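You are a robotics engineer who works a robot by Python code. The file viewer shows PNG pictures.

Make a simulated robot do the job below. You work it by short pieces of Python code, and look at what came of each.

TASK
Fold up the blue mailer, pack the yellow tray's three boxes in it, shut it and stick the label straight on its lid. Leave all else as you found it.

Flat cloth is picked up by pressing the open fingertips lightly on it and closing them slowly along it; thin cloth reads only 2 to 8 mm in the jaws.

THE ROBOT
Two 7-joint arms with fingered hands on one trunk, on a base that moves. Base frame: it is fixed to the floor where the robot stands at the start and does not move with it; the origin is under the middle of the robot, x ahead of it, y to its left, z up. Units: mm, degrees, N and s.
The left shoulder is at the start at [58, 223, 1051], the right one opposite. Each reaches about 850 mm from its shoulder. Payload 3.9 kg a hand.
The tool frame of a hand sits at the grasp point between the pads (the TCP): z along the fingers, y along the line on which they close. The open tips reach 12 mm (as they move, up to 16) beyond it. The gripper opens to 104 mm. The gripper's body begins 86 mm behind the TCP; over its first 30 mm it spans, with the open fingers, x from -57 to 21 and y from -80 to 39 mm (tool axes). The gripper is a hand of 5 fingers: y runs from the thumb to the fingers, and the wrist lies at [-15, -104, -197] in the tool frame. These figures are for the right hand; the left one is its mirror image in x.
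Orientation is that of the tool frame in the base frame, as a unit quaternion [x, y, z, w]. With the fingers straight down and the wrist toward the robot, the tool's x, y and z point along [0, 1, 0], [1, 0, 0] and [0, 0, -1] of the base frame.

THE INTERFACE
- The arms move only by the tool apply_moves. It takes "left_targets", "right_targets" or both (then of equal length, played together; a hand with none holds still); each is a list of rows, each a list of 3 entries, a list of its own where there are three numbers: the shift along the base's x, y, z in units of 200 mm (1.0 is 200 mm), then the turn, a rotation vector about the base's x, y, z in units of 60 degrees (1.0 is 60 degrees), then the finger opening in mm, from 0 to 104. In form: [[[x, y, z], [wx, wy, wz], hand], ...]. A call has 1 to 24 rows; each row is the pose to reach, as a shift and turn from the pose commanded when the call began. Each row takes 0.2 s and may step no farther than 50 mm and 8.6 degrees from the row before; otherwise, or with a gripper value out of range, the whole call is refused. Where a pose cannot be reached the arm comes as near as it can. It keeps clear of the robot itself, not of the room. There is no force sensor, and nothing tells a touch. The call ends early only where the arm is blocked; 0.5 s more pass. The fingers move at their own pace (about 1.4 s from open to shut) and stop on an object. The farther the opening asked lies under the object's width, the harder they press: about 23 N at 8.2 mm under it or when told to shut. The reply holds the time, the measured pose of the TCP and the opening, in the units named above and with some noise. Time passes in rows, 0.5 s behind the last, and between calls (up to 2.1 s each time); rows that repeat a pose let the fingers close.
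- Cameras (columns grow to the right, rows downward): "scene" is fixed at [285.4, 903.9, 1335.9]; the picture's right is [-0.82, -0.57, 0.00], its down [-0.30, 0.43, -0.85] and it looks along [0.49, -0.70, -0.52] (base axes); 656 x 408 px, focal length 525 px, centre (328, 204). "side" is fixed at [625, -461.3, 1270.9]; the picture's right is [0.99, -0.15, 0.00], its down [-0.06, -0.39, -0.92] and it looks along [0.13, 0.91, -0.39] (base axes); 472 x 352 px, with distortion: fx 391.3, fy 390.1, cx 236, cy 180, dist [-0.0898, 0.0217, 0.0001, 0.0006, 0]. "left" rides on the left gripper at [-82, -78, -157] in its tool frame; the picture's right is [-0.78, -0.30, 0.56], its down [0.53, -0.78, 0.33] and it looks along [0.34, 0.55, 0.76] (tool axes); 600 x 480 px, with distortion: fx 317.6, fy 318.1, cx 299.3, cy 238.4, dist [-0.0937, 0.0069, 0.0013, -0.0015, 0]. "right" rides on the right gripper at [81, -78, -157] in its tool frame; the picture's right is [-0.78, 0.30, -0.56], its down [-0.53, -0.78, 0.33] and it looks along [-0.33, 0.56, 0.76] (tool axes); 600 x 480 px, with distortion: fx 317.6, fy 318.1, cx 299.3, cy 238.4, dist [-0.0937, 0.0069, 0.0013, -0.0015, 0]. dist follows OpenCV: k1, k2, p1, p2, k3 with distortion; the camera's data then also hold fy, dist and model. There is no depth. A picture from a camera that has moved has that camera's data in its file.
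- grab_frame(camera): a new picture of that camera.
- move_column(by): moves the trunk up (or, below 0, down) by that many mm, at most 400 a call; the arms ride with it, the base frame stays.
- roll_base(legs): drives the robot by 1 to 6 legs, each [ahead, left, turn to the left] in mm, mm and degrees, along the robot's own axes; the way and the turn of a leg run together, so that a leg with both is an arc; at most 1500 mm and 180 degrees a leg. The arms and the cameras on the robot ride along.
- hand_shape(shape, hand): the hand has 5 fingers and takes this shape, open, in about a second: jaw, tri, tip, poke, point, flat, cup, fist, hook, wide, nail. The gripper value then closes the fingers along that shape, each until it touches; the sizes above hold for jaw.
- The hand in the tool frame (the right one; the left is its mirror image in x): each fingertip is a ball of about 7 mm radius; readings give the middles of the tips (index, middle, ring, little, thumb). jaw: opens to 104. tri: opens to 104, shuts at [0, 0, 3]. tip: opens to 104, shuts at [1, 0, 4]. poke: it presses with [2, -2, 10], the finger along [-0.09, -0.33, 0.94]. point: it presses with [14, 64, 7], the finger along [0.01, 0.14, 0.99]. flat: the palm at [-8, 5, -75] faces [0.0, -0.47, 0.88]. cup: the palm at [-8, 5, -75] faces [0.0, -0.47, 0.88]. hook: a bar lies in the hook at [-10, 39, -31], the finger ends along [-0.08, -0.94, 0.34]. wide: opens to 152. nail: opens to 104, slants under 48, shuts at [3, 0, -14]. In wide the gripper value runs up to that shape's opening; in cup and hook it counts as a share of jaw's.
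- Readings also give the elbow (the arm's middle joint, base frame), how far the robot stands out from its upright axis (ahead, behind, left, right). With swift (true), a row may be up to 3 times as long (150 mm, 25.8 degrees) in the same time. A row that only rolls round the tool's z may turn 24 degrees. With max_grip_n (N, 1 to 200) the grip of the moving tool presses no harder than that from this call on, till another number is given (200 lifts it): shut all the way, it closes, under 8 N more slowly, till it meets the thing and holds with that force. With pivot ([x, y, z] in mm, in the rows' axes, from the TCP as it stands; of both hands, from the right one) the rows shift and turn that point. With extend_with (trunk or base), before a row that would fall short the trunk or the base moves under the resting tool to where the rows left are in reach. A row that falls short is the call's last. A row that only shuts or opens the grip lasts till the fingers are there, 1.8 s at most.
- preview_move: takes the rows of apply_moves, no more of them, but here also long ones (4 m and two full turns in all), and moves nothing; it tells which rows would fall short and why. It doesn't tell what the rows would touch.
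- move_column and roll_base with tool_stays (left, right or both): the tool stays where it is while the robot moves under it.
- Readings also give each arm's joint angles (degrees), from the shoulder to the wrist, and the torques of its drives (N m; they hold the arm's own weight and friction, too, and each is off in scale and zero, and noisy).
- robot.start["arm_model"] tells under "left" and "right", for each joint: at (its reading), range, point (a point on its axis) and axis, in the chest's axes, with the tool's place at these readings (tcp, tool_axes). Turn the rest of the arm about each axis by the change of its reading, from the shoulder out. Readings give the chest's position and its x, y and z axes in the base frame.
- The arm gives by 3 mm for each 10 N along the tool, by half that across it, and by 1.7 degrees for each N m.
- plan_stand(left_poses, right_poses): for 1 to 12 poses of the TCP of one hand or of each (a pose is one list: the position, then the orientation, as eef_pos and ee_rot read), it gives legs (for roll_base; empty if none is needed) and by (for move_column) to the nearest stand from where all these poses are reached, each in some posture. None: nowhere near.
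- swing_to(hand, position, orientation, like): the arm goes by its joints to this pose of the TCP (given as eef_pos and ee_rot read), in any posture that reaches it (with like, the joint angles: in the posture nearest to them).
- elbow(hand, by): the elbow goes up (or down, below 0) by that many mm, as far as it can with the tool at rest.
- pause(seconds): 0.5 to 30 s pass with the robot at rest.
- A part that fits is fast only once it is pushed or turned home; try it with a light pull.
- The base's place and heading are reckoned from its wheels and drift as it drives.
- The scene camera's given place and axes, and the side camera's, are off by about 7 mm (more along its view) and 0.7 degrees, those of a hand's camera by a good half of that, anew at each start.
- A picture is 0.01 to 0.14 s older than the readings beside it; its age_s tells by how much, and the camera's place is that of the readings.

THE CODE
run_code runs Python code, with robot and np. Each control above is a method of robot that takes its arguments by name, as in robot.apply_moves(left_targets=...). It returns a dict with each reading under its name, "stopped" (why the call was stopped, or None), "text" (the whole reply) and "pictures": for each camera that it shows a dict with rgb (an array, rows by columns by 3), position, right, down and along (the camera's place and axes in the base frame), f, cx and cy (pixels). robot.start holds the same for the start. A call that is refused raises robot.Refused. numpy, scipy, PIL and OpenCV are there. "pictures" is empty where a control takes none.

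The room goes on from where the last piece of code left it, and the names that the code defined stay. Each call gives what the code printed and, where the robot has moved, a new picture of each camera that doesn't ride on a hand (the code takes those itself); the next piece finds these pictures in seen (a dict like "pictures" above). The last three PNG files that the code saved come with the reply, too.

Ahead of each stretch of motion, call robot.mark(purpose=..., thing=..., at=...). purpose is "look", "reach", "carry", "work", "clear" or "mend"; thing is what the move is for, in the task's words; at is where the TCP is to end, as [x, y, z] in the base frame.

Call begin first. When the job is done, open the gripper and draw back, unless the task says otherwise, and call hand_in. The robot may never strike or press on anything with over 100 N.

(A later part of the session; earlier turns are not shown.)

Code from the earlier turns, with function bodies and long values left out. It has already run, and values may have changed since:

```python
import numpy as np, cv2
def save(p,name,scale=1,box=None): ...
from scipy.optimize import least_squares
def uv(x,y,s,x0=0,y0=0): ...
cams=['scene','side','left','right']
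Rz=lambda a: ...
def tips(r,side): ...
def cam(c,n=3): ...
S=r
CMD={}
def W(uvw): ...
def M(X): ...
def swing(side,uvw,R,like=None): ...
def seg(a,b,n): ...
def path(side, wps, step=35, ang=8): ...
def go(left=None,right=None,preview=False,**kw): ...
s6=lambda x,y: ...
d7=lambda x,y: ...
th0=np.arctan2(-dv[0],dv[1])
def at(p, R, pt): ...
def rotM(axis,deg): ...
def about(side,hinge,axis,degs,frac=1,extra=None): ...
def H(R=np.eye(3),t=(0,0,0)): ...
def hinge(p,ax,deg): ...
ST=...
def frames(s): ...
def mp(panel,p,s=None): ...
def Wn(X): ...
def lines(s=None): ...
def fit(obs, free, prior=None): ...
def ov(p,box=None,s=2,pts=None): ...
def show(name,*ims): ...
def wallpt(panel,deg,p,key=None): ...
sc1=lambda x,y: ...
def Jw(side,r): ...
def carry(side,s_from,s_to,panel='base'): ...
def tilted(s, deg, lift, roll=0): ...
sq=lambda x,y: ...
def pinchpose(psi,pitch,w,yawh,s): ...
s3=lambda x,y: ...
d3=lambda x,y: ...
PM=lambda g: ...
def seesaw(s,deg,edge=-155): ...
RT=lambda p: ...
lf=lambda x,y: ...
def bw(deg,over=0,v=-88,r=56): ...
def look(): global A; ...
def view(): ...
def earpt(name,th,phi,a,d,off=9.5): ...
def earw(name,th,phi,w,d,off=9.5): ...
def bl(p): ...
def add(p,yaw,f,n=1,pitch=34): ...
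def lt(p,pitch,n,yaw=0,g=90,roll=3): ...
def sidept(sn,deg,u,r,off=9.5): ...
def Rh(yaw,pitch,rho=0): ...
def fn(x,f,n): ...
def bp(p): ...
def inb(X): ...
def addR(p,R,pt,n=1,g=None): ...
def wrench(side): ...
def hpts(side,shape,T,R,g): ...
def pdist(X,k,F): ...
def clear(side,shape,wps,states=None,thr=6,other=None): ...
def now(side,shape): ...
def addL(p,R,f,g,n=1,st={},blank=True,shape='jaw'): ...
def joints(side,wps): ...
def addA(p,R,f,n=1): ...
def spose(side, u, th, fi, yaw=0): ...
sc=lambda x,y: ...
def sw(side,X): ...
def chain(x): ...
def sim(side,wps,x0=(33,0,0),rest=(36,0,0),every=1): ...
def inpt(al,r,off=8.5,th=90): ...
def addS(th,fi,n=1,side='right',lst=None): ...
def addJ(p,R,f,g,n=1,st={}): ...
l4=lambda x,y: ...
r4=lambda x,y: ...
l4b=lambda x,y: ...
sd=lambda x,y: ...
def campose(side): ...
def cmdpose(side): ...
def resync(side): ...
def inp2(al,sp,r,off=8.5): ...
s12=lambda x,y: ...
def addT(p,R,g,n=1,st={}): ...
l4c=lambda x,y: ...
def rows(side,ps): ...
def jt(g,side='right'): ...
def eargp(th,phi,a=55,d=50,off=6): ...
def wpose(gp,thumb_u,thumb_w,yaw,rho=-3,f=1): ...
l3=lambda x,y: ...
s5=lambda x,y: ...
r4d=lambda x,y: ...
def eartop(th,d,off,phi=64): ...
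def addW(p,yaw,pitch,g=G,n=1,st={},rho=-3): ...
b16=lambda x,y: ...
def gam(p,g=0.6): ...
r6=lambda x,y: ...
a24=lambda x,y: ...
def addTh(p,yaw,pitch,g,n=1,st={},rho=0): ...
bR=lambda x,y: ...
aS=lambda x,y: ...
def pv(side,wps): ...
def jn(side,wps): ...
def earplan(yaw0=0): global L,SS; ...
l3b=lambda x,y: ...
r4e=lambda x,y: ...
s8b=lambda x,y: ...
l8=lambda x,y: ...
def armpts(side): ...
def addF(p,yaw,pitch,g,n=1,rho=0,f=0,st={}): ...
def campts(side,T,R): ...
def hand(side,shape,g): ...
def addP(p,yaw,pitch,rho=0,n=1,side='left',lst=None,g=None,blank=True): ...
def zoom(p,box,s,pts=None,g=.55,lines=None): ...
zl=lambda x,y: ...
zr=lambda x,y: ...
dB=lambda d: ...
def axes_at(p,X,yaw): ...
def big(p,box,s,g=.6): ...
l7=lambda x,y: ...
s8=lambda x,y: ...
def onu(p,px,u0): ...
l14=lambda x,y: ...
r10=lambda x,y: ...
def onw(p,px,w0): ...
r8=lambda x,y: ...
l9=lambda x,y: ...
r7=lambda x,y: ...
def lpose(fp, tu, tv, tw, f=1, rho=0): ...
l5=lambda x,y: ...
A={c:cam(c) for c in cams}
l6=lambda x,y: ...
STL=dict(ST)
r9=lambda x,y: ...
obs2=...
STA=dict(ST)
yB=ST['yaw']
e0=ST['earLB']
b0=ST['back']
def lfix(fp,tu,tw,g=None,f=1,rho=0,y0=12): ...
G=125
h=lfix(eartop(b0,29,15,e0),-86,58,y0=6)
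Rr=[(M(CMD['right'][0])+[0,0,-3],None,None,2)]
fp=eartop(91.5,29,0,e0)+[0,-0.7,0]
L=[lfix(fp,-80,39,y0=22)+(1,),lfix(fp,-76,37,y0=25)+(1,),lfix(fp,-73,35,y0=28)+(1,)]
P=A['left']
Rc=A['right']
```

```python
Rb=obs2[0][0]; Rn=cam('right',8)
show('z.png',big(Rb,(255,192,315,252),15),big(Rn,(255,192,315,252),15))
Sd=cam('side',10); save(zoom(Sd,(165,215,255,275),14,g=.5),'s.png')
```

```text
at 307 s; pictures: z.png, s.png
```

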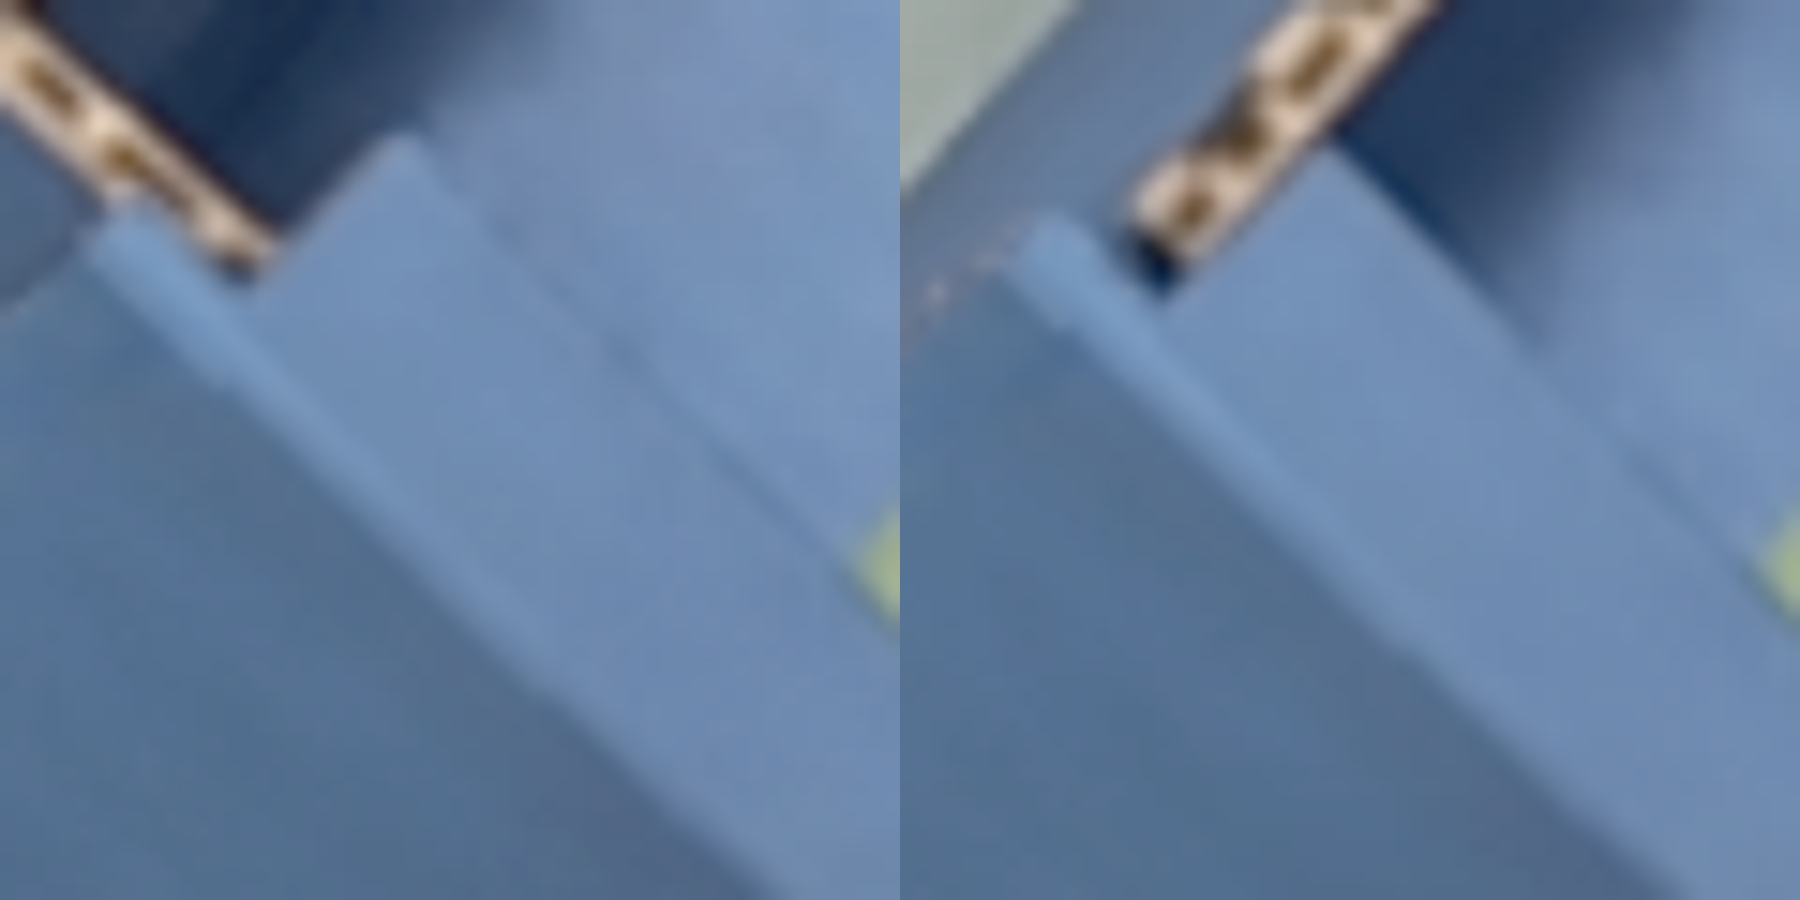

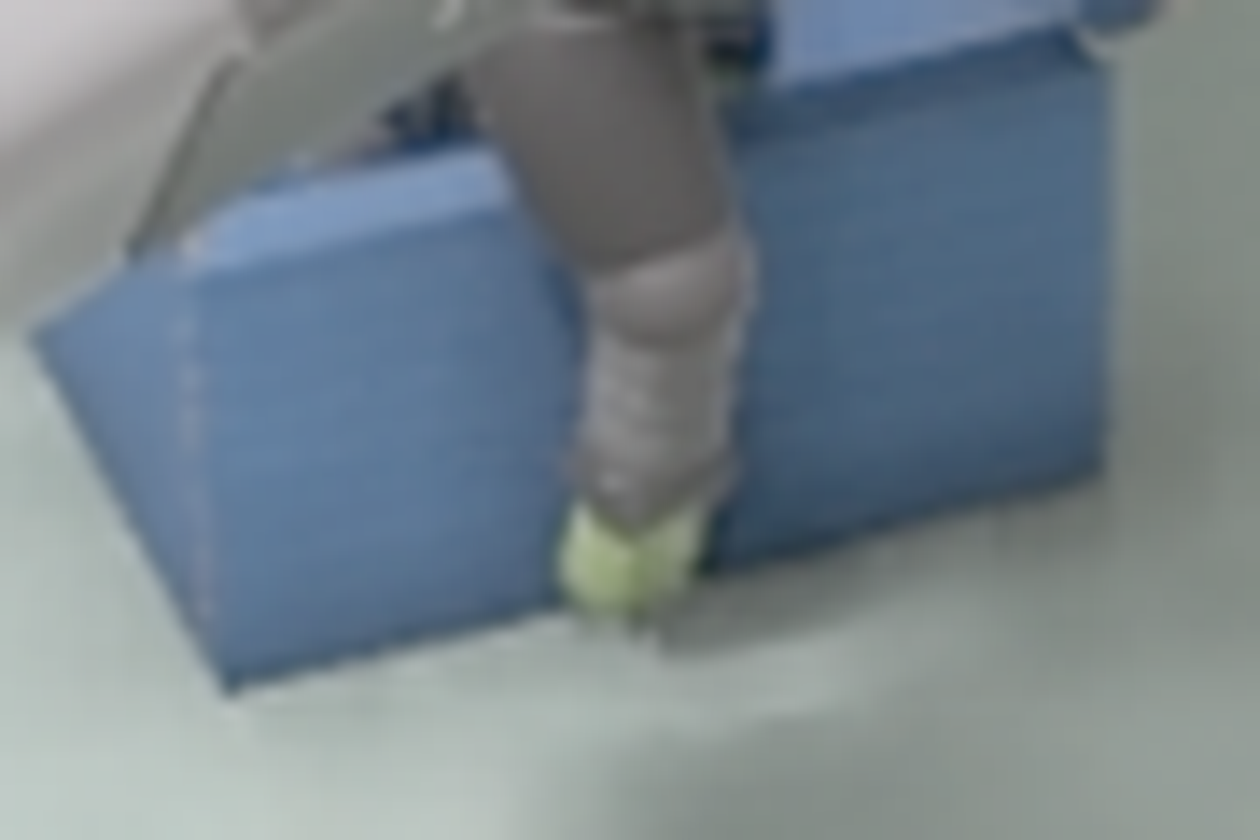

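```python
ST.update(STA); ST.update(front=91,back=91); yB=ST['yaw']
STk=dict(ST); ST.update(STL); yB=ST['yaw']; L=[lfix(fp+[-1.5,0,0],-77.5,37,y0=25)+(2,)]; ST.update(STk); yB=ST['yaw']
th=np.array([0.5,-7.5,1.5]); tn=np.array(S['right_fingertips'][4]); fm=np.array([-2.,12,3.5])
R1=Rh(yB+99,-6,1); R2=Rh(yB+96,-8,1)
Rr=[(M(CMD['right'][0])+[2,1,9.5],None,22,1),(at(bp([-3,-88,9.5]),R1,[-2,15,3.5]),R1,10,2),(at(bp([-3,-94,9.5]),R2,fm),R2,0,2),(None,None,0,3)]
print(inb(Rr[2][0]+Rz(th0).T@R2@th).round(1)); go(left=L,right=Rr,preview=True)
robot.mark(purpose='work',thing='blue mailer: press the right inner wall out against the ears',at=W(Rr[2][0]).tolist())
r=go(left=L,right=Rr); print(S['right_fingertips']); print(inb(M(tips(S,'right'))).round(1).tolist(),inb(M(tips(S,'left'))).round(1).tolist()); wrench('left'); wrench('right')
look(); P=A['left']; Rc=A['right']; Sc=A['scene']; Sd=A['side']
show('z.png',zoom(P,(500,130,600,380),4,g=.4),big(Rc,(205,170,310,275),9))
```

```text
yaw 27.5 pitch 10.8 [[47.0, 102.0, 62.4], [39.4, 117.6, 61.3], [31.9, 131.7, 64.8], [-77.5, 44.8, 37.0]]
[[  -3.4 -113.2   14.2]]
8 rows: every row is in reach
left fingertips at the last pose, as now bent (base frame): [[670.0, 398.0, 887.0], [658.0, 411.0, 885.0], [647.0, 423.0, 889.0], [631.0, 430.0, 908.0], [565.0, 311.0, 861.0]]
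right fingertips at the last pose, as now bent (base frame): [[668.0, 194.0, 833.0], [682.0, 202.0, 832.0], [697.0, 207.0, 834.0], [710.0, 216.0, 846.0], [684.0, 165.0, 837.0]]
left tcp [-45.29  36.77  51.41] err [ 0.19 -0.93  4.08] 0.6deg g 125.3 q [  91.    6. -111.  105.   52. -108.  140.] tq [14.54, -0.9, 5.04, 0.45, 0.21, 0.23, -0.23]
   tips [[11.0, 73.6, 69.4], [0.4, 87.2, 66.2], [-9.2, 100.5, 71.0], [-24.4, 108.8, 90.4], [-99.4, -6.2, 41.4]]
right tcp [  -1.21 -139.22   13.91] err [-0.31  0.64 -0.76] 0.1deg g 8.8 q [ 60.  31. -57.  78.  87. -87. -68.] tq [16.12, 3.49, 5.39, 4.35, 0.45, 0.35, 0.17]
   tips [[-8.8, -132.7, 8.1], [7.1, -127.6, 10.6], [23.4, -123.9, 12.2], [35.8, -116.9, 24.0], [2.0, -148.9, 13.6]]
  >> left joints allow a turn about the tool's z of: [110.0, -40.0]
  >> right joints allow a turn about the tool's z of: [120.0, -120.0]
[[5.3, 9.2, 4.7], [-11.4, 9.1, 1.8], [-28.0, 7.7, 0.1], [-41.7, 9.1, -12.3], [-0.3, -10.1, 1.7]]
[[-10.2, -97.0, 8.1], [6.5, -94.9, 10.6], [23.1, -94.3, 12.2], [36.6, -89.7, 24.0], [-2.5, -115.0, 13.6]] [[47.5, 102.1, 69.4], [39.7, 117.4, 66.2], [32.7, 132.2, 71.0], [19.3, 143.2, 90.4], [-75.7, 44.1, 41.4]]
left rot [ 0.21 -0.48  0.24] M [ 0.12 -0.28  0.14] F [ 3.4 -4.5 13.8]
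right rot [-0.1   0.05  0.08] M [-0.06  0.03  0.05] F [-2.1  4.6 -2.9]
at 310 s; pictures: scene, side, a.png, b.png, z.png
```

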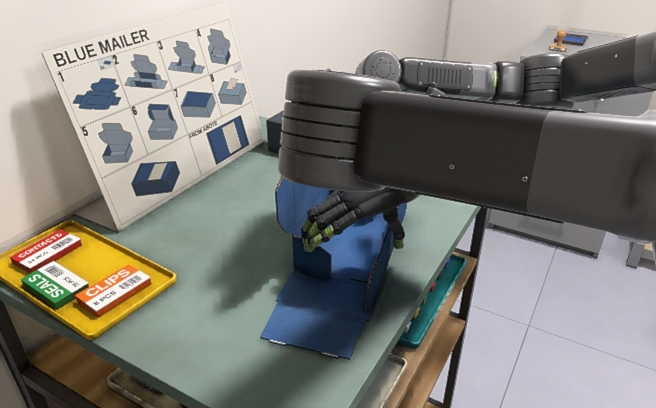

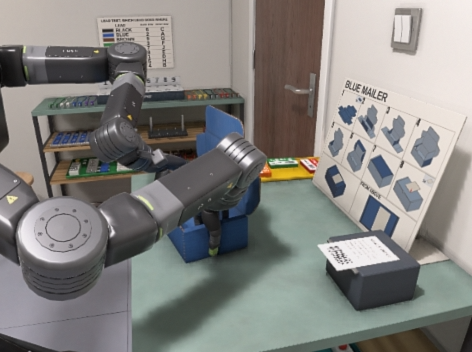

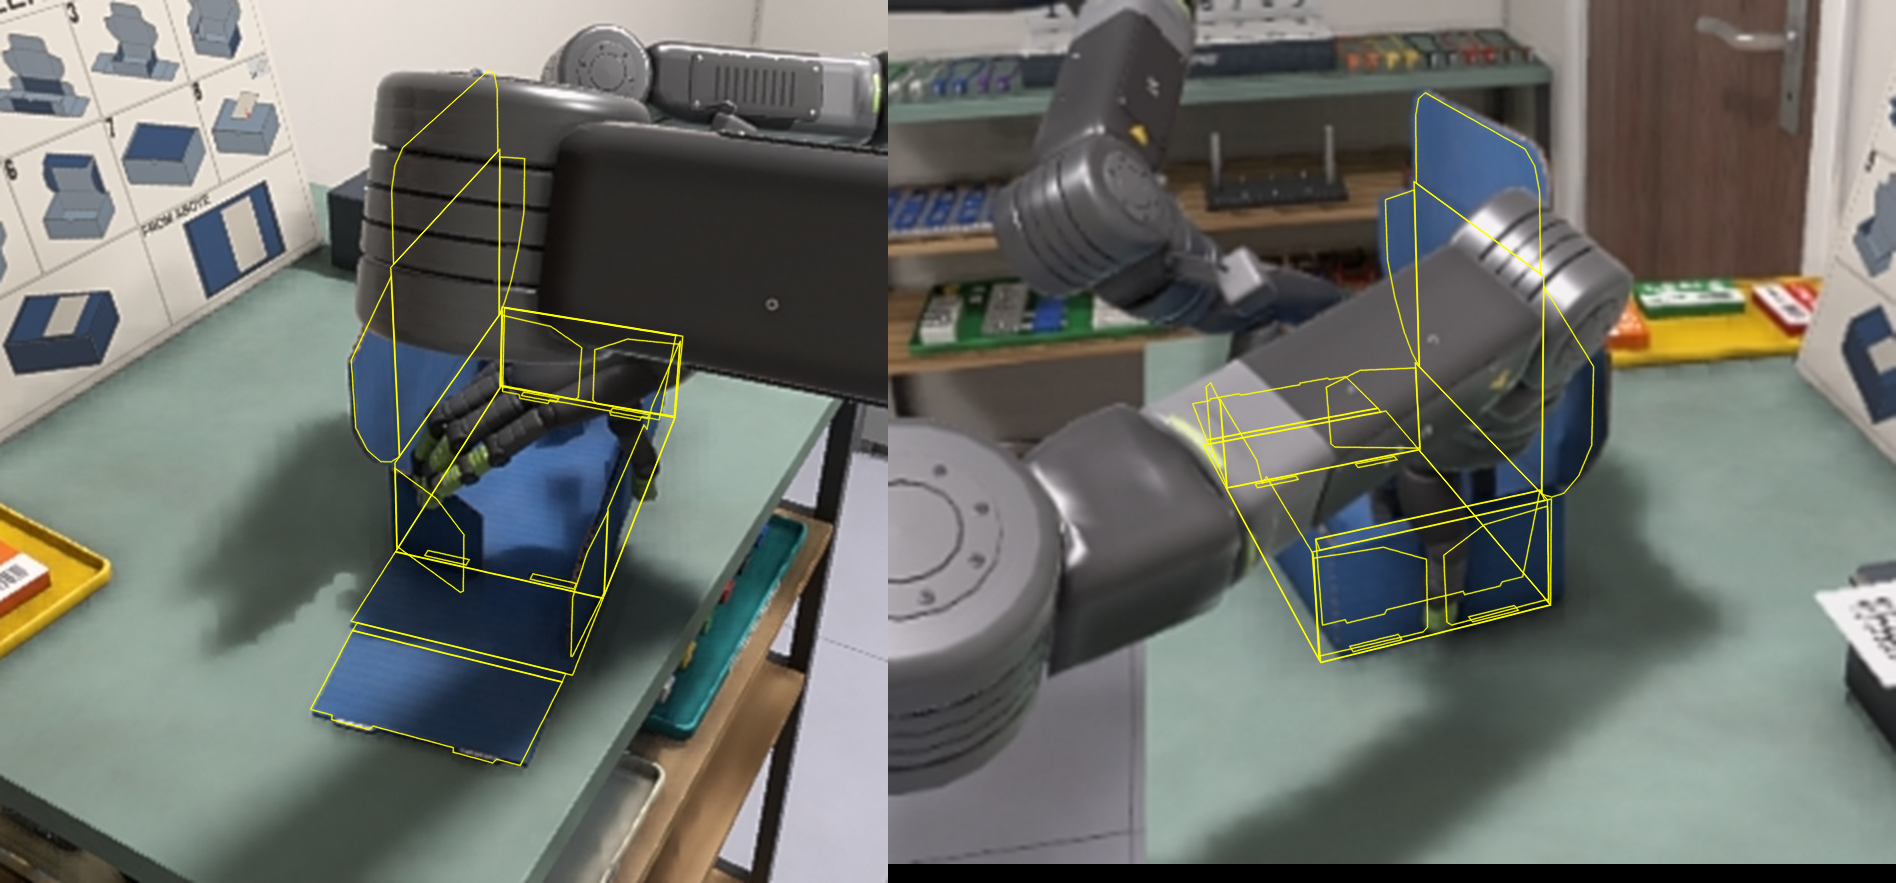

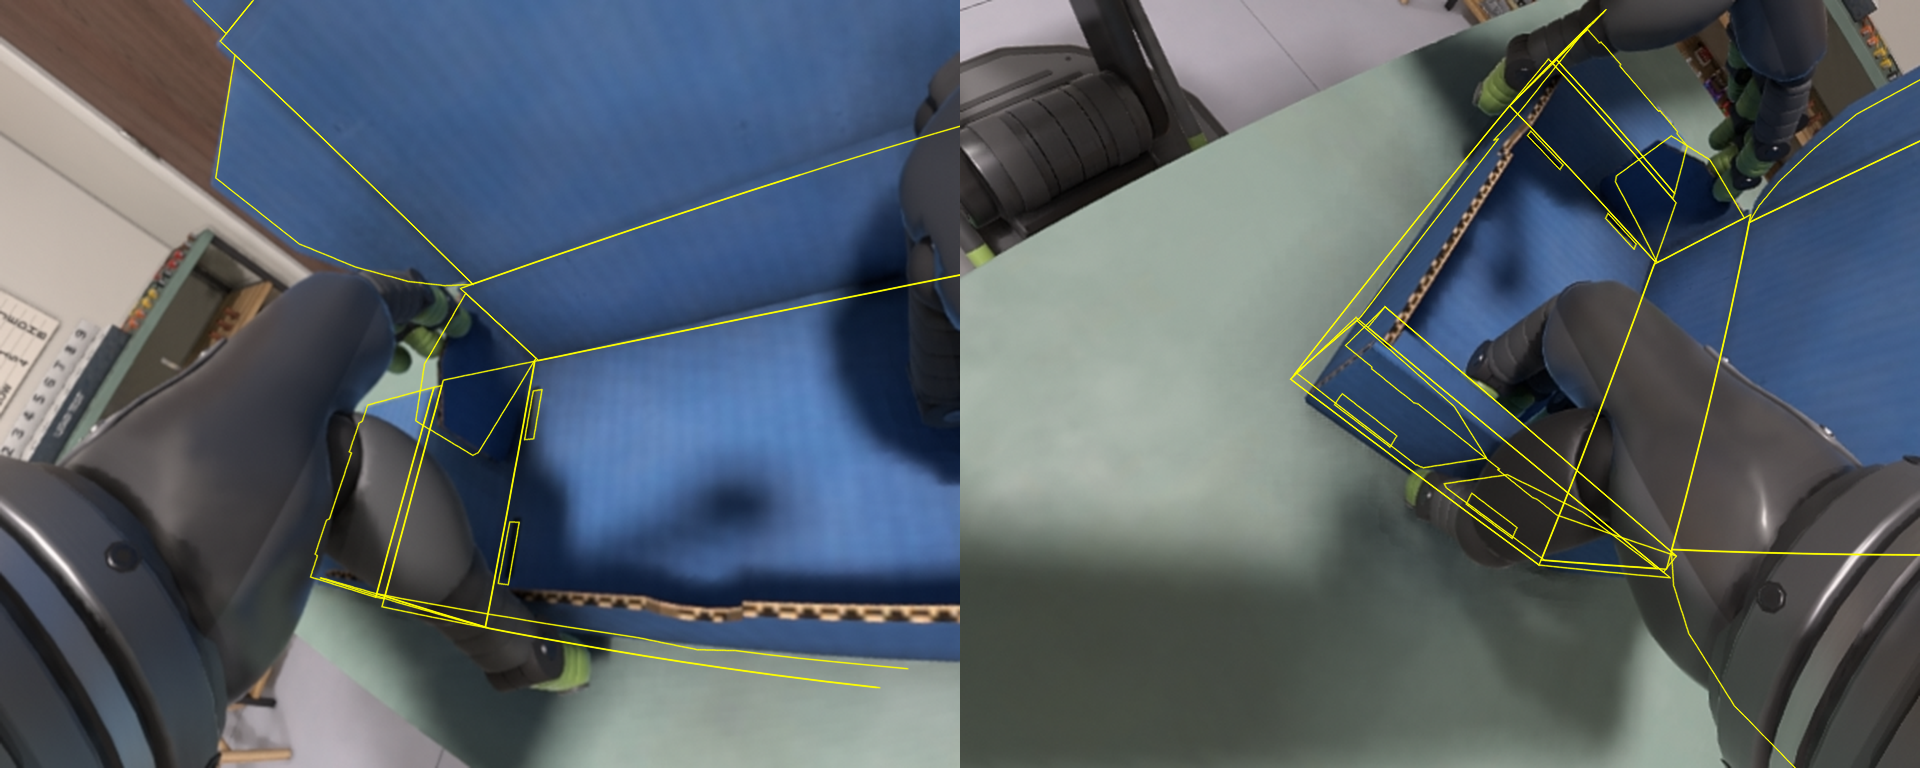

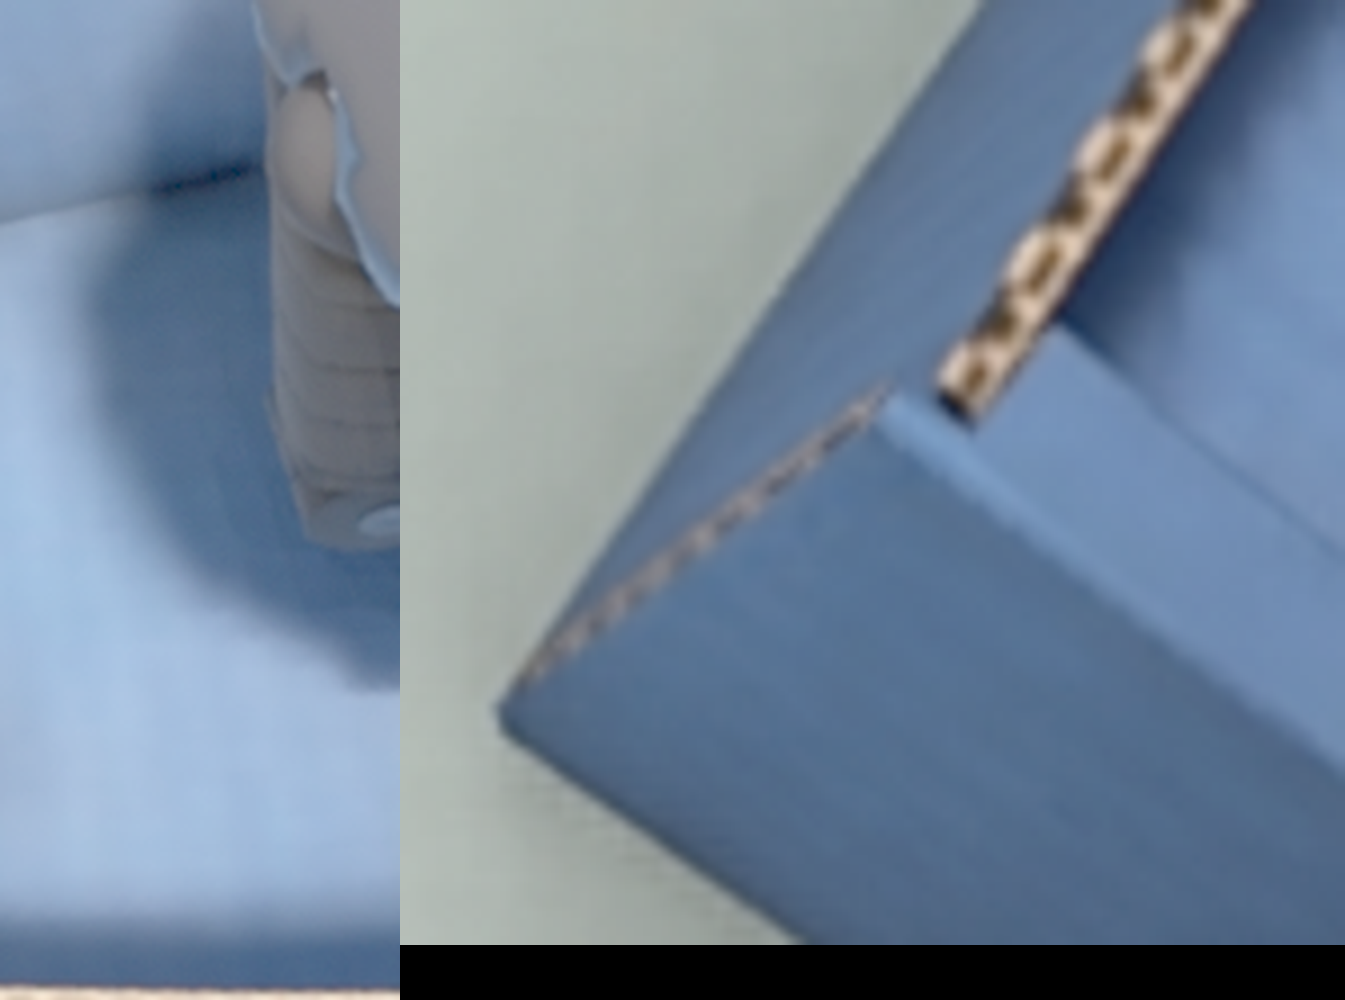

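```python
Sd0=Sd; Sd=cam('side',10); save(zoom(Sd,(165,215,255,275),14,g=.5),'s.png')
r9=lambda x,y:np.array(uv(x-400,y,9,205,170))
obs=[(Rc,r9(870,420),'outR',(-68,-176,-2)),(Rc,r9(495,715),'outR',(-68,-107,-2)),(Rc,r9(935,385),'front',(-134,-104.5,-2)),(P,b16(534,358),'base',(68,107)),(P,b16(466,284),'back',(135.5,97)),(P,b16(648,602),'front',(-134,11,-1)),(P,b16(743,609),'front',(-134,-11,-1)),(P,b16(212,182),'dustL',(236,155.3)),(Sc,a24(314,713),'inL',(60,248)),(Sc,a24(532,766),'inL',(-60,248)),(Sd,aS(1563,600),'outR',(68,-107,-2)),(Sd,aS(1337,657),'outR',(-68,-107,-2))]
fit(obs,['u','v','yaw','front','back']); yB=ST['yaw']
print(inb(M(tips(S,'right'))).round(1).tolist(),inb(M(tips(S,'left'))).round(1).tolist())
print(onu(Rc,r9(1062,320),-64),onu(Rc,r9(975,428),-64),onu(Rc,r9(870,420),-68),onu(Rc,r9(495,715),-68))
```

```text
{'u': -12.3, 'v': -34.3, 'yaw': 12.4, 'front': 94.7, 'back': 91.5} res [[0.3, 0.1], [-1.9, 0.1], [1.8, 3.2], [-1.7, 0.8], [1.9, -0.6], [-1.4, 1.2], [-0.1, 0.7], [-0.4, 0.2], [-0.5, -0.2], [-2.7, -0.8], [-0.2, 0.3], [-0.2, 1.5]]
[[-17.6, -96.8, 8.1], [-1.0, -95.3, 10.6], [15.7, -95.1, 12.2], [29.4, -90.9, 24.0], [-10.5, -115.0, 13.6]] [[45.9, 100.5, 69.4], [38.5, 116.0, 66.2], [31.9, 131.0, 71.0], [18.9, 142.4, 90.4], [-79.0, 46.2, 41.4]]
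[ -64.  -101.2   73.6] [ -64.  -106.6   70.1] [ -68.  -108.7   68.3] [ -68.  -111.     8.4]
at 310 s; pictures: s.png
```

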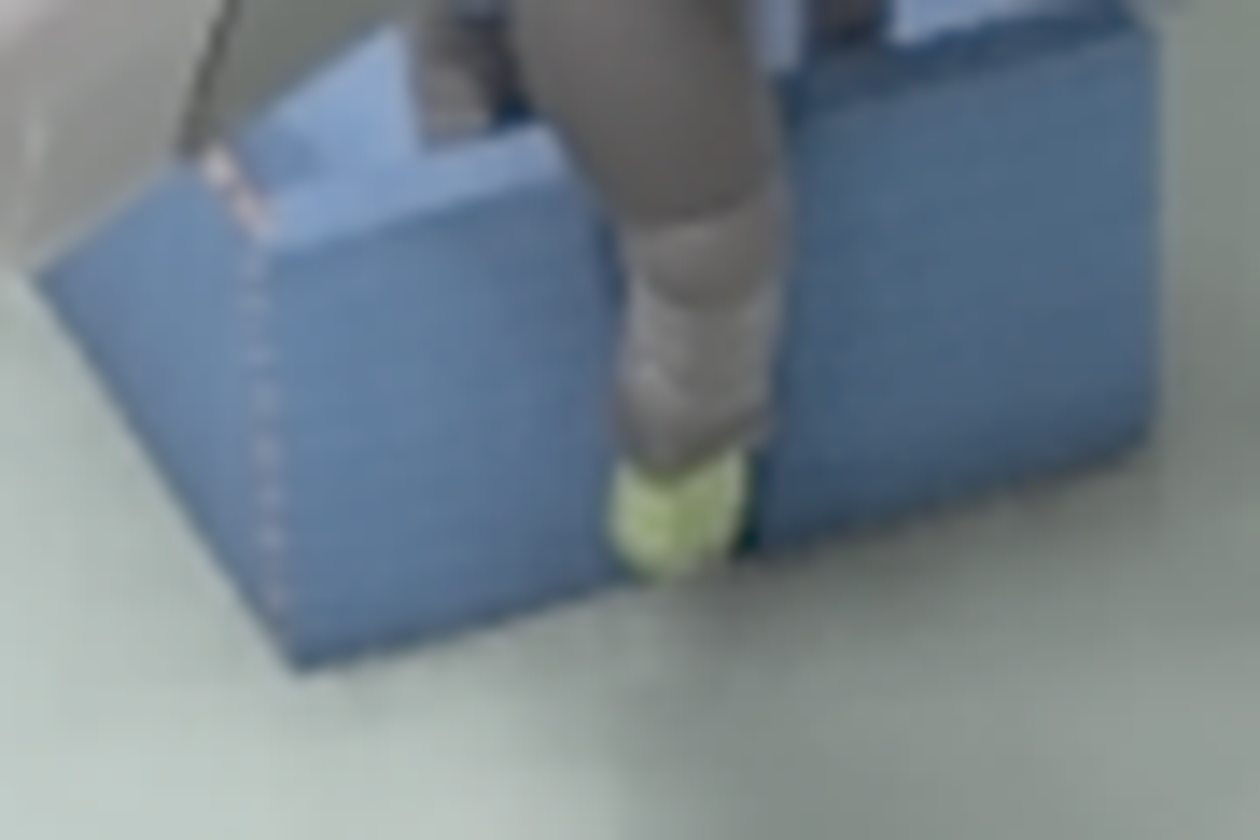

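```python
T0=M(CMD['right'][0]); Rr=[(T0+[0,0,-3],None,0,1),(T0+[0,0,-9],None,0,2),(None,None,0,1)]
robot.mark(purpose='work',thing='blue mailer: press the right inner wall down into its slots',at=W(Rr[1][0]).tolist())
r=go(right=Rr,max_grip_n=12); print(S['right_fingertips']); print(inb(M(tips(S,'right'))).round(1).tolist(),inb(M(tips(S,'left'))).round(1).tolist()); wrench('left'); wrench('right')
Rc0=Rc; Sd0=Sd; A={c:cam(c,5) for c in cams}; P=A['left']; Rc=A['right']; Sc=A['scene']; Sd=A['side']
show('z.png',big(Rc0,(245,190,305,250),15),big(Rc,(245,190,305,250),15)); show('s.png',zoom(Sd0,(175,210,255,270),11,g=.5),zoom(Sd,(175,210,255,270),11,g=.5))
```

```text
left tcp [-45.74  37.32  51.51] err [-0.26 -0.39  4.18] 0.7deg g 125.6 q [  91.    6. -111.  105.   51. -108.  140.] tq [14.39, -0.2, 5.27, 0.39, 0.26, 0.34, -0.28]
   tips [[10.5, 74.2, 69.6], [0.7, 88.1, 67.1], [-9.7, 101.0, 71.3], [-24.9, 109.3, 90.6], [-99.8, -5.6, 41.3]]
right tcp [  -1.88 -137.66   12.11] err [-0.98  2.21  6.44] 0.4deg g 10.1 q [ 60.  31. -57.  78.  87. -87. -69.] tq [10.73, 4.28, 1.78, 2.17, -0.86, 0.24, -0.08]
   tips [[-9.4, -132.5, 8.9], [5.5, -127.3, 10.1], [21.8, -122.6, 11.9], [35.0, -115.3, 22.5], [-0.2, -149.7, 11.1]]
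  >> right joints allow a turn about the tool's z of: [120.0, -110.0]
[[5.7, 7.5, 2.3], [-10.1, 8.0, 0.8], [-27.0, 7.4, -1.2], [-41.7, 9.1, -12.3], [1.9, -11.8, 2.7]]
[[-18.2, -96.5, 8.9], [-2.5, -94.6, 10.1], [14.4, -93.6, 11.9], [28.9, -89.2, 22.5], [-12.9, -115.4, 11.1]] [[45.5, 101.1, 69.6], [38.9, 116.8, 67.1], [31.6, 131.6, 71.3], [18.5, 142.9, 90.6], [-79.3, 46.8, 41.3]]
left rot [ 0.31 -0.54  0.24] M [ 0.18 -0.32  0.14] F [ 0.4 -0.9 14.2]
right rot [ 0.16 -0.26  0.21] M [ 0.1  -0.15  0.13] F [-5.9 11.7 20.8]
at 311 s; pictures: scene, side, z.png, s.png
```

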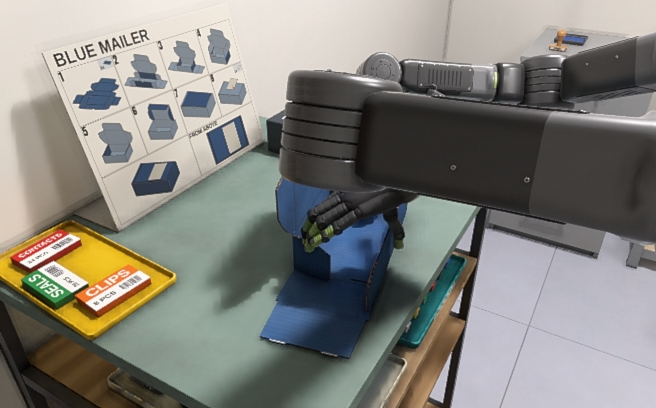

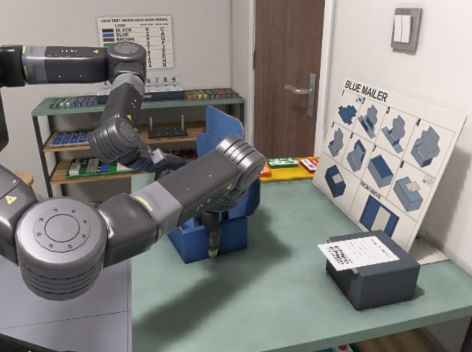

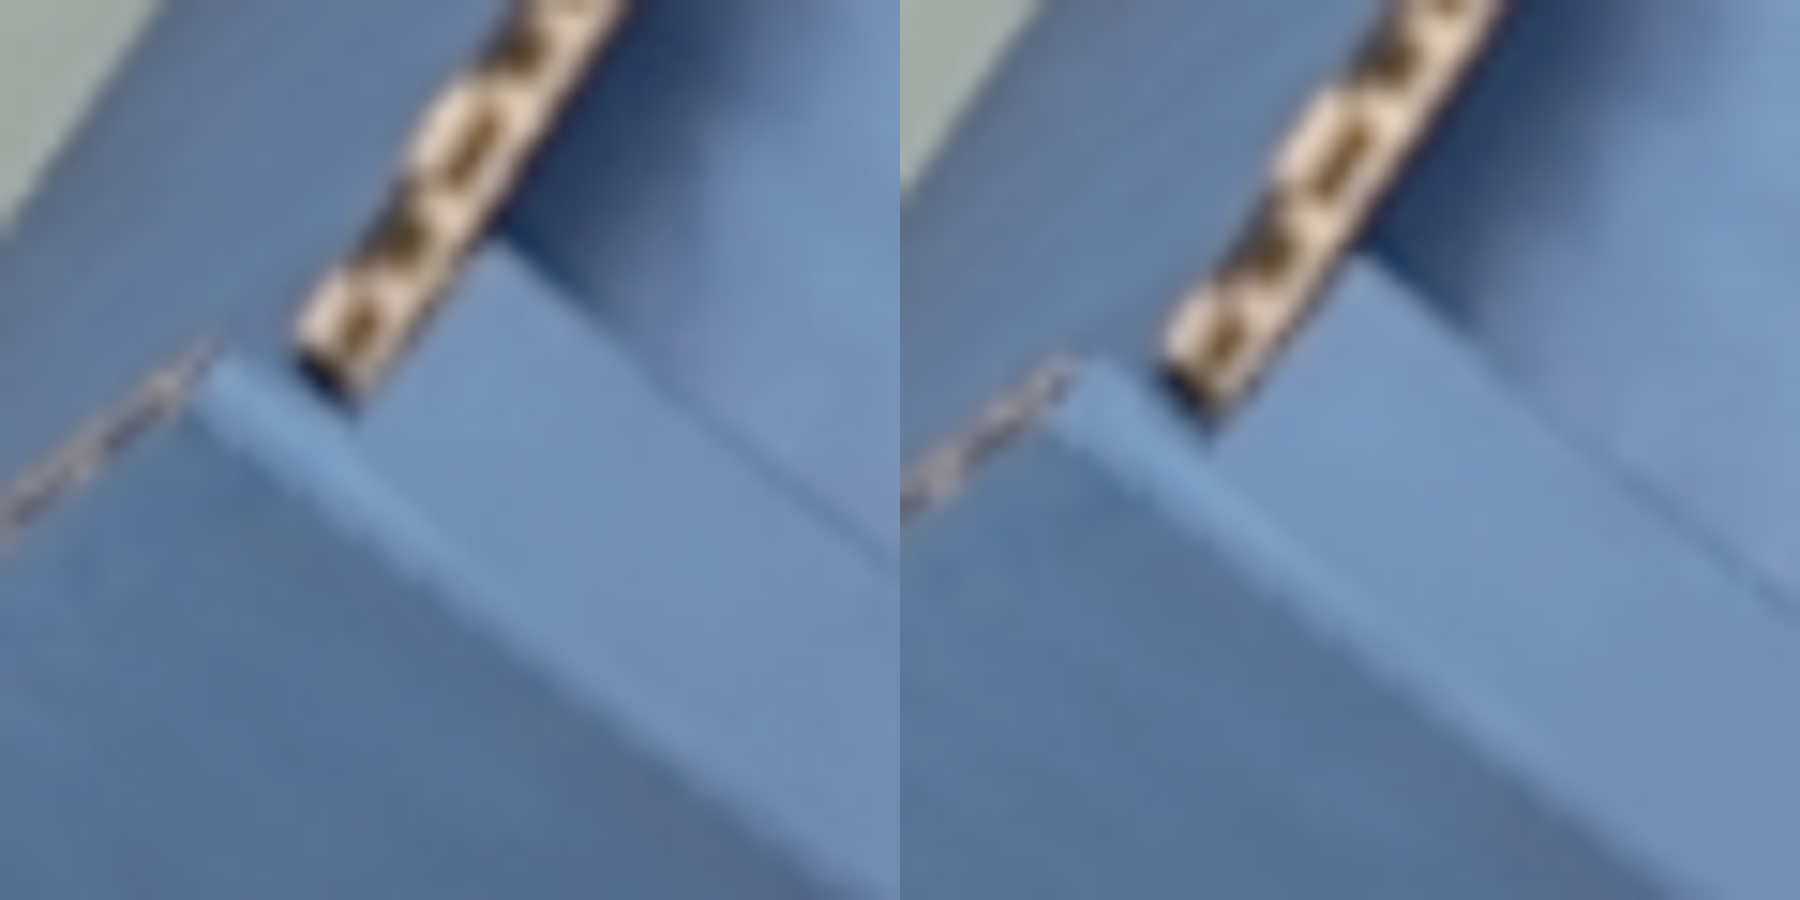

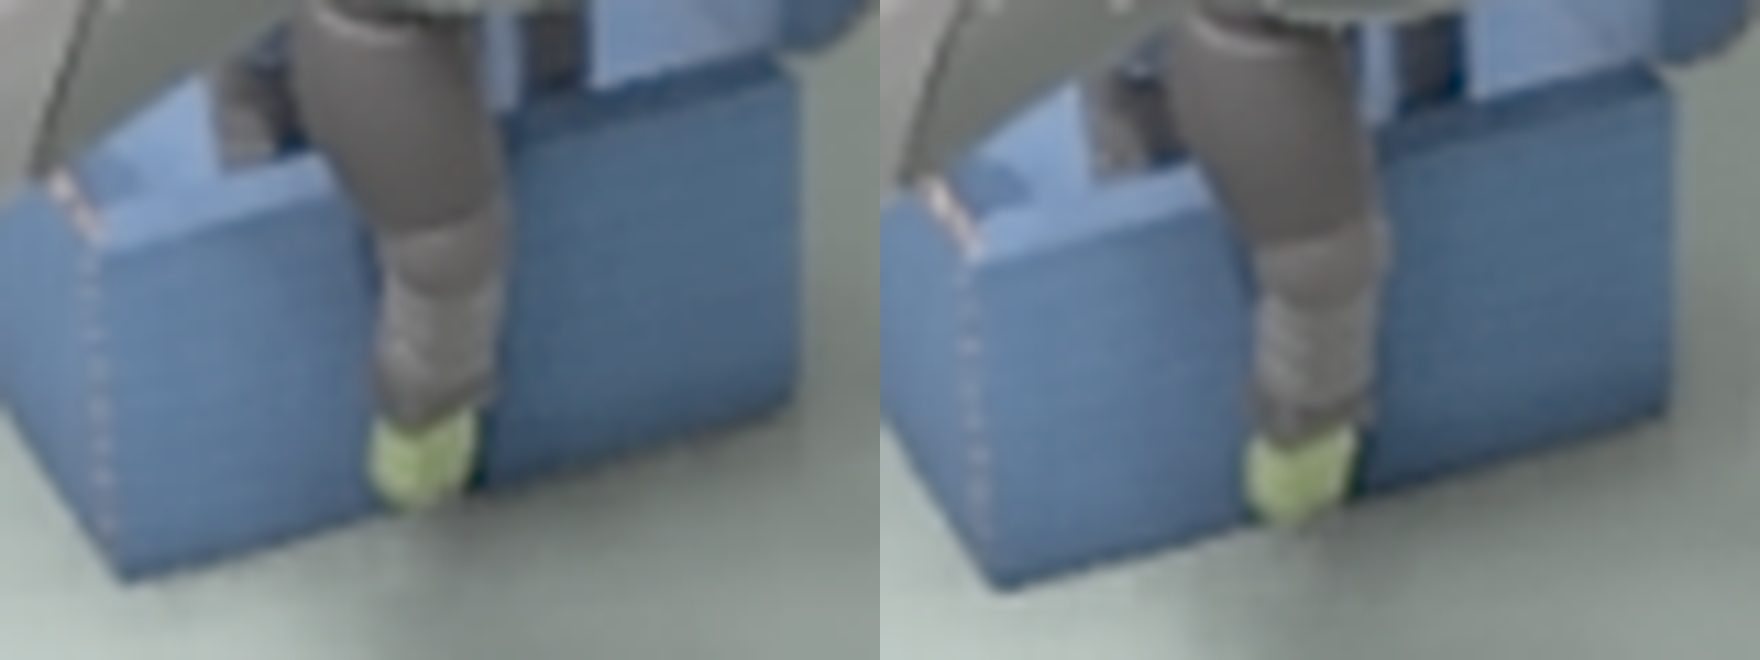

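```python
def fpos(al,r,off=9):
    b=np.radians(180-al); return np.array([5.7+r*np.sin(b)+off*np.cos(b),72-r*np.cos(b)+off*np.sin(b)])
def rpose(sw_,pitch,g,yaw=96,u=-10.5,rho=1,side='right',gt=None):
    sg=1 if side=='right' else -1
    R=Rh(yB+sg*yaw,pitch,sg*rho); t=jt(g if gt is None else gt,side); f=(t[0]+t[1])/2; T=at(bp([u,-sg*(107-sw_[0]),sw_[1]]),R,f)
    print('g',g,'f',np.round(sw_,1),'tips',sw(side,T+t@(Rz(th0).T@R).T)[[0,1,2,4]].round(1).tolist()); return T,R,g
print(sw('right',M(tips(S,'right'))).round(1).tolist())
Rr=[rpose(fpos(174,62)+[0,1],-6,18)+(1,),rpose(fpos(163,62),-3,32)+(1,),rpose(fpos(152,61),1,44)+(2,),rpose(fpos(150,45),8,44)+(2,),rpose(fpos(163,45),11,32)+(1,),rpose(fpos(173,45),12,18)+(1,),rpose([12.5,26],12,0,gt=5)+(2,),(None,None,0,2)]
clear('right','jaw',Rr[:4],None,thr=8,other=armpts('left')); go(right=Rr,preview=True)
```

```text
[[10.5, 9.9], [12.4, 11.1], [13.4, 12.9], [17.8, 23.5], [-8.4, 12.1]]
g 18 f [21.1 12.3] tips [[20.3, 13.5], [22.0, 13.0], [25.1, 16.6], [-11.6, 17.9]]
g 32 f [32.4 15.3] tips [[31.6, 16.6], [33.3, 16.0], [36.2, 19.7], [-14.4, 20.0]]
g 44 f [42.3 22.4] tips [[41.4, 23.7], [43.2, 23.0], [45.8, 26.7], [-16.7, 23.6]]
g 44 f [36.  37.5] tips [[35.1, 38.9], [36.9, 38.2], [39.1, 42.0], [-22.6, 31.6]]
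g 32 f [27.5 31.6] tips [[26.5, 32.9], [28.4, 32.3], [30.3, 36.1], [-18.9, 24.8]]
g 18 f [20.1 28.4] tips [[19.2, 29.7], [21.0, 29.2], [22.9, 33.0], [-12.5, 23.7]]
g 0 f [12.5 26. ] tips [[11.6, 27.2], [13.4, 26.8], [15.2, 30.7], [-7.4, 23.9]]
0 wp 0 {'base': (-2.7, 'm2'), 'earRF': (1.5, 't2'), 'earRB': (5.5, 'm2'), 'outR': (-1.0, 't2'), 'spR': (5.5, 't1'), 'inR': (-7.7, 'r2'), 'table': (-0.7, 'm2')}
1 wp 1 {'base': (6.0, 'm2'), 'earRF': (5.6, 't2'), 'outR': (3.1, 't2'), 'inR': (-4.8, 'i2'), 'table': (8.0, 'm2')}
2 wp 2 {'earRF': (7.8, 't2'), 'outR': (5.3, 't2'), 'inR': (4.8, 'i2')}
3 wp 2 {'outR': (6.4, 't2')}
4 wp 3 {}
5 wp 3 {}
12 rows: every row is in reach
right fingertips at the last pose, as now bent (base frame): [[668.0, 190.0, 850.0], [684.0, 196.0, 851.0], [699.0, 202.0, 851.0], [713.0, 207.0, 863.0], [679.0, 174.0, 845.0]]
at 311 s; pictures: scene, side
```

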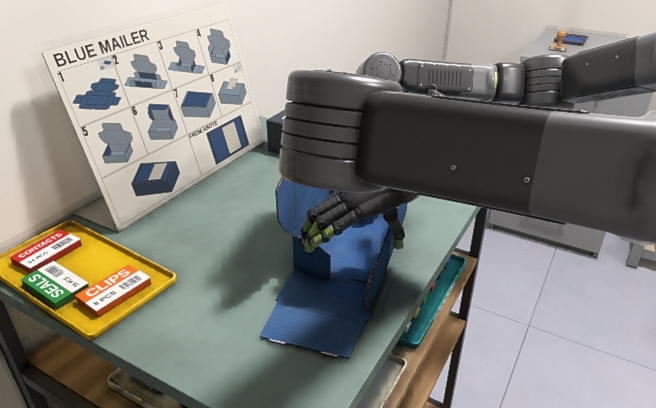

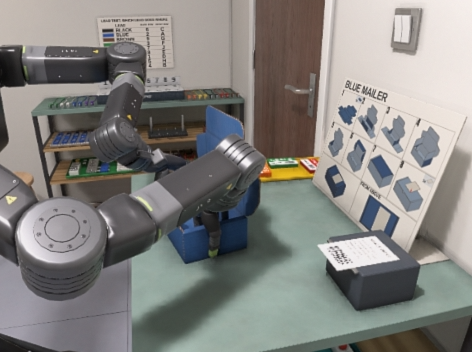

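```python
T0=M(CMD['right'][0]); Rr=[(T0+[-1,1.5,7],None,15,1)]+Rr
robot.mark(purpose='mend',thing='blue mailer: take the right wall higher up',at=W(Rr[-2][0]).tolist())
r=go(right=Rr,max_grip_n=200); print(S['right_fingertips']); print(inb(M(tips(S,'right'))).round(1).tolist(),inb(M(tips(S,'left'))).round(1).tolist()); wrench('left'); wrench('right')
Rc0=Rc; Sd0=Sd; look(); P=A['left']; Rc=A['right']; Sc=A['scene']; Sd=A['side']
show('z.png',big(Rc,(205,170,310,275),8),zoom(Sd,(165,210,255,270),11,g=.5))
```

```text
left tcp [-45.78  36.82  51.31] err [-0.3  -0.89  3.98] 0.6deg g 123.5 q [  91.    7. -111.  105.   52. -108.  140.] tq [14.72, -1.19, 5.49, -0.06, -0.12, 0.24, -0.17]
   tips [[9.8, 73.7, 67.6], [0.7, 87.6, 66.9], [-9.7, 100.5, 71.1], [-24.9, 108.7, 90.4], [-99.9, -6.1, 41.2]]
right tcp [  -0.92 -140.55   27.61] err [ 0.59 -1.29 -0.35] 0.4deg g 19.4 q [ 56.  31. -48.  68. 102. -90. -82.] tq [16.65, 2.45, 5.39, 5.24, 1.49, 0.51, 0.15]
   tips [[-11.1, -127.9, 27.9], [4.5, -122.7, 28.6], [20.1, -115.9, 30.3], [35.1, -114.0, 42.2], [0.2, -146.4, 27.3]]
  >> right joints allow a turn about the tool's z of: [230.0, -100.0]
[[5.7, 14.9, 2.9], [-10.7, 15.2, 1.9], [-27.6, 17.1, 0.2], [-42.2, 16.7, -12.3], [0.8, -5.8, -0.9]]
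[[-18.8, -91.7, 27.9], [-2.5, -89.9, 28.6], [14.2, -86.6, 30.3], [29.2, -88.0, 42.2], [-11.8, -112.1, 27.3]] [[44.8, 100.8, 67.6], [38.8, 116.3, 66.9], [31.4, 131.1, 71.1], [18.4, 142.4, 90.4], [-79.5, 46.3, 41.2]]
left rot [ 0.36 -0.44  0.25] M [ 0.21 -0.26  0.15] F [ 0.1 -4.2 13.3]
right rot [-0.43  0.01 -0.05] M [-0.25  0.   -0.03] F [ 3.9 -8.7 -2.1]
at 315 s; pictures: scene, side, a.png, b.png, z.png
```

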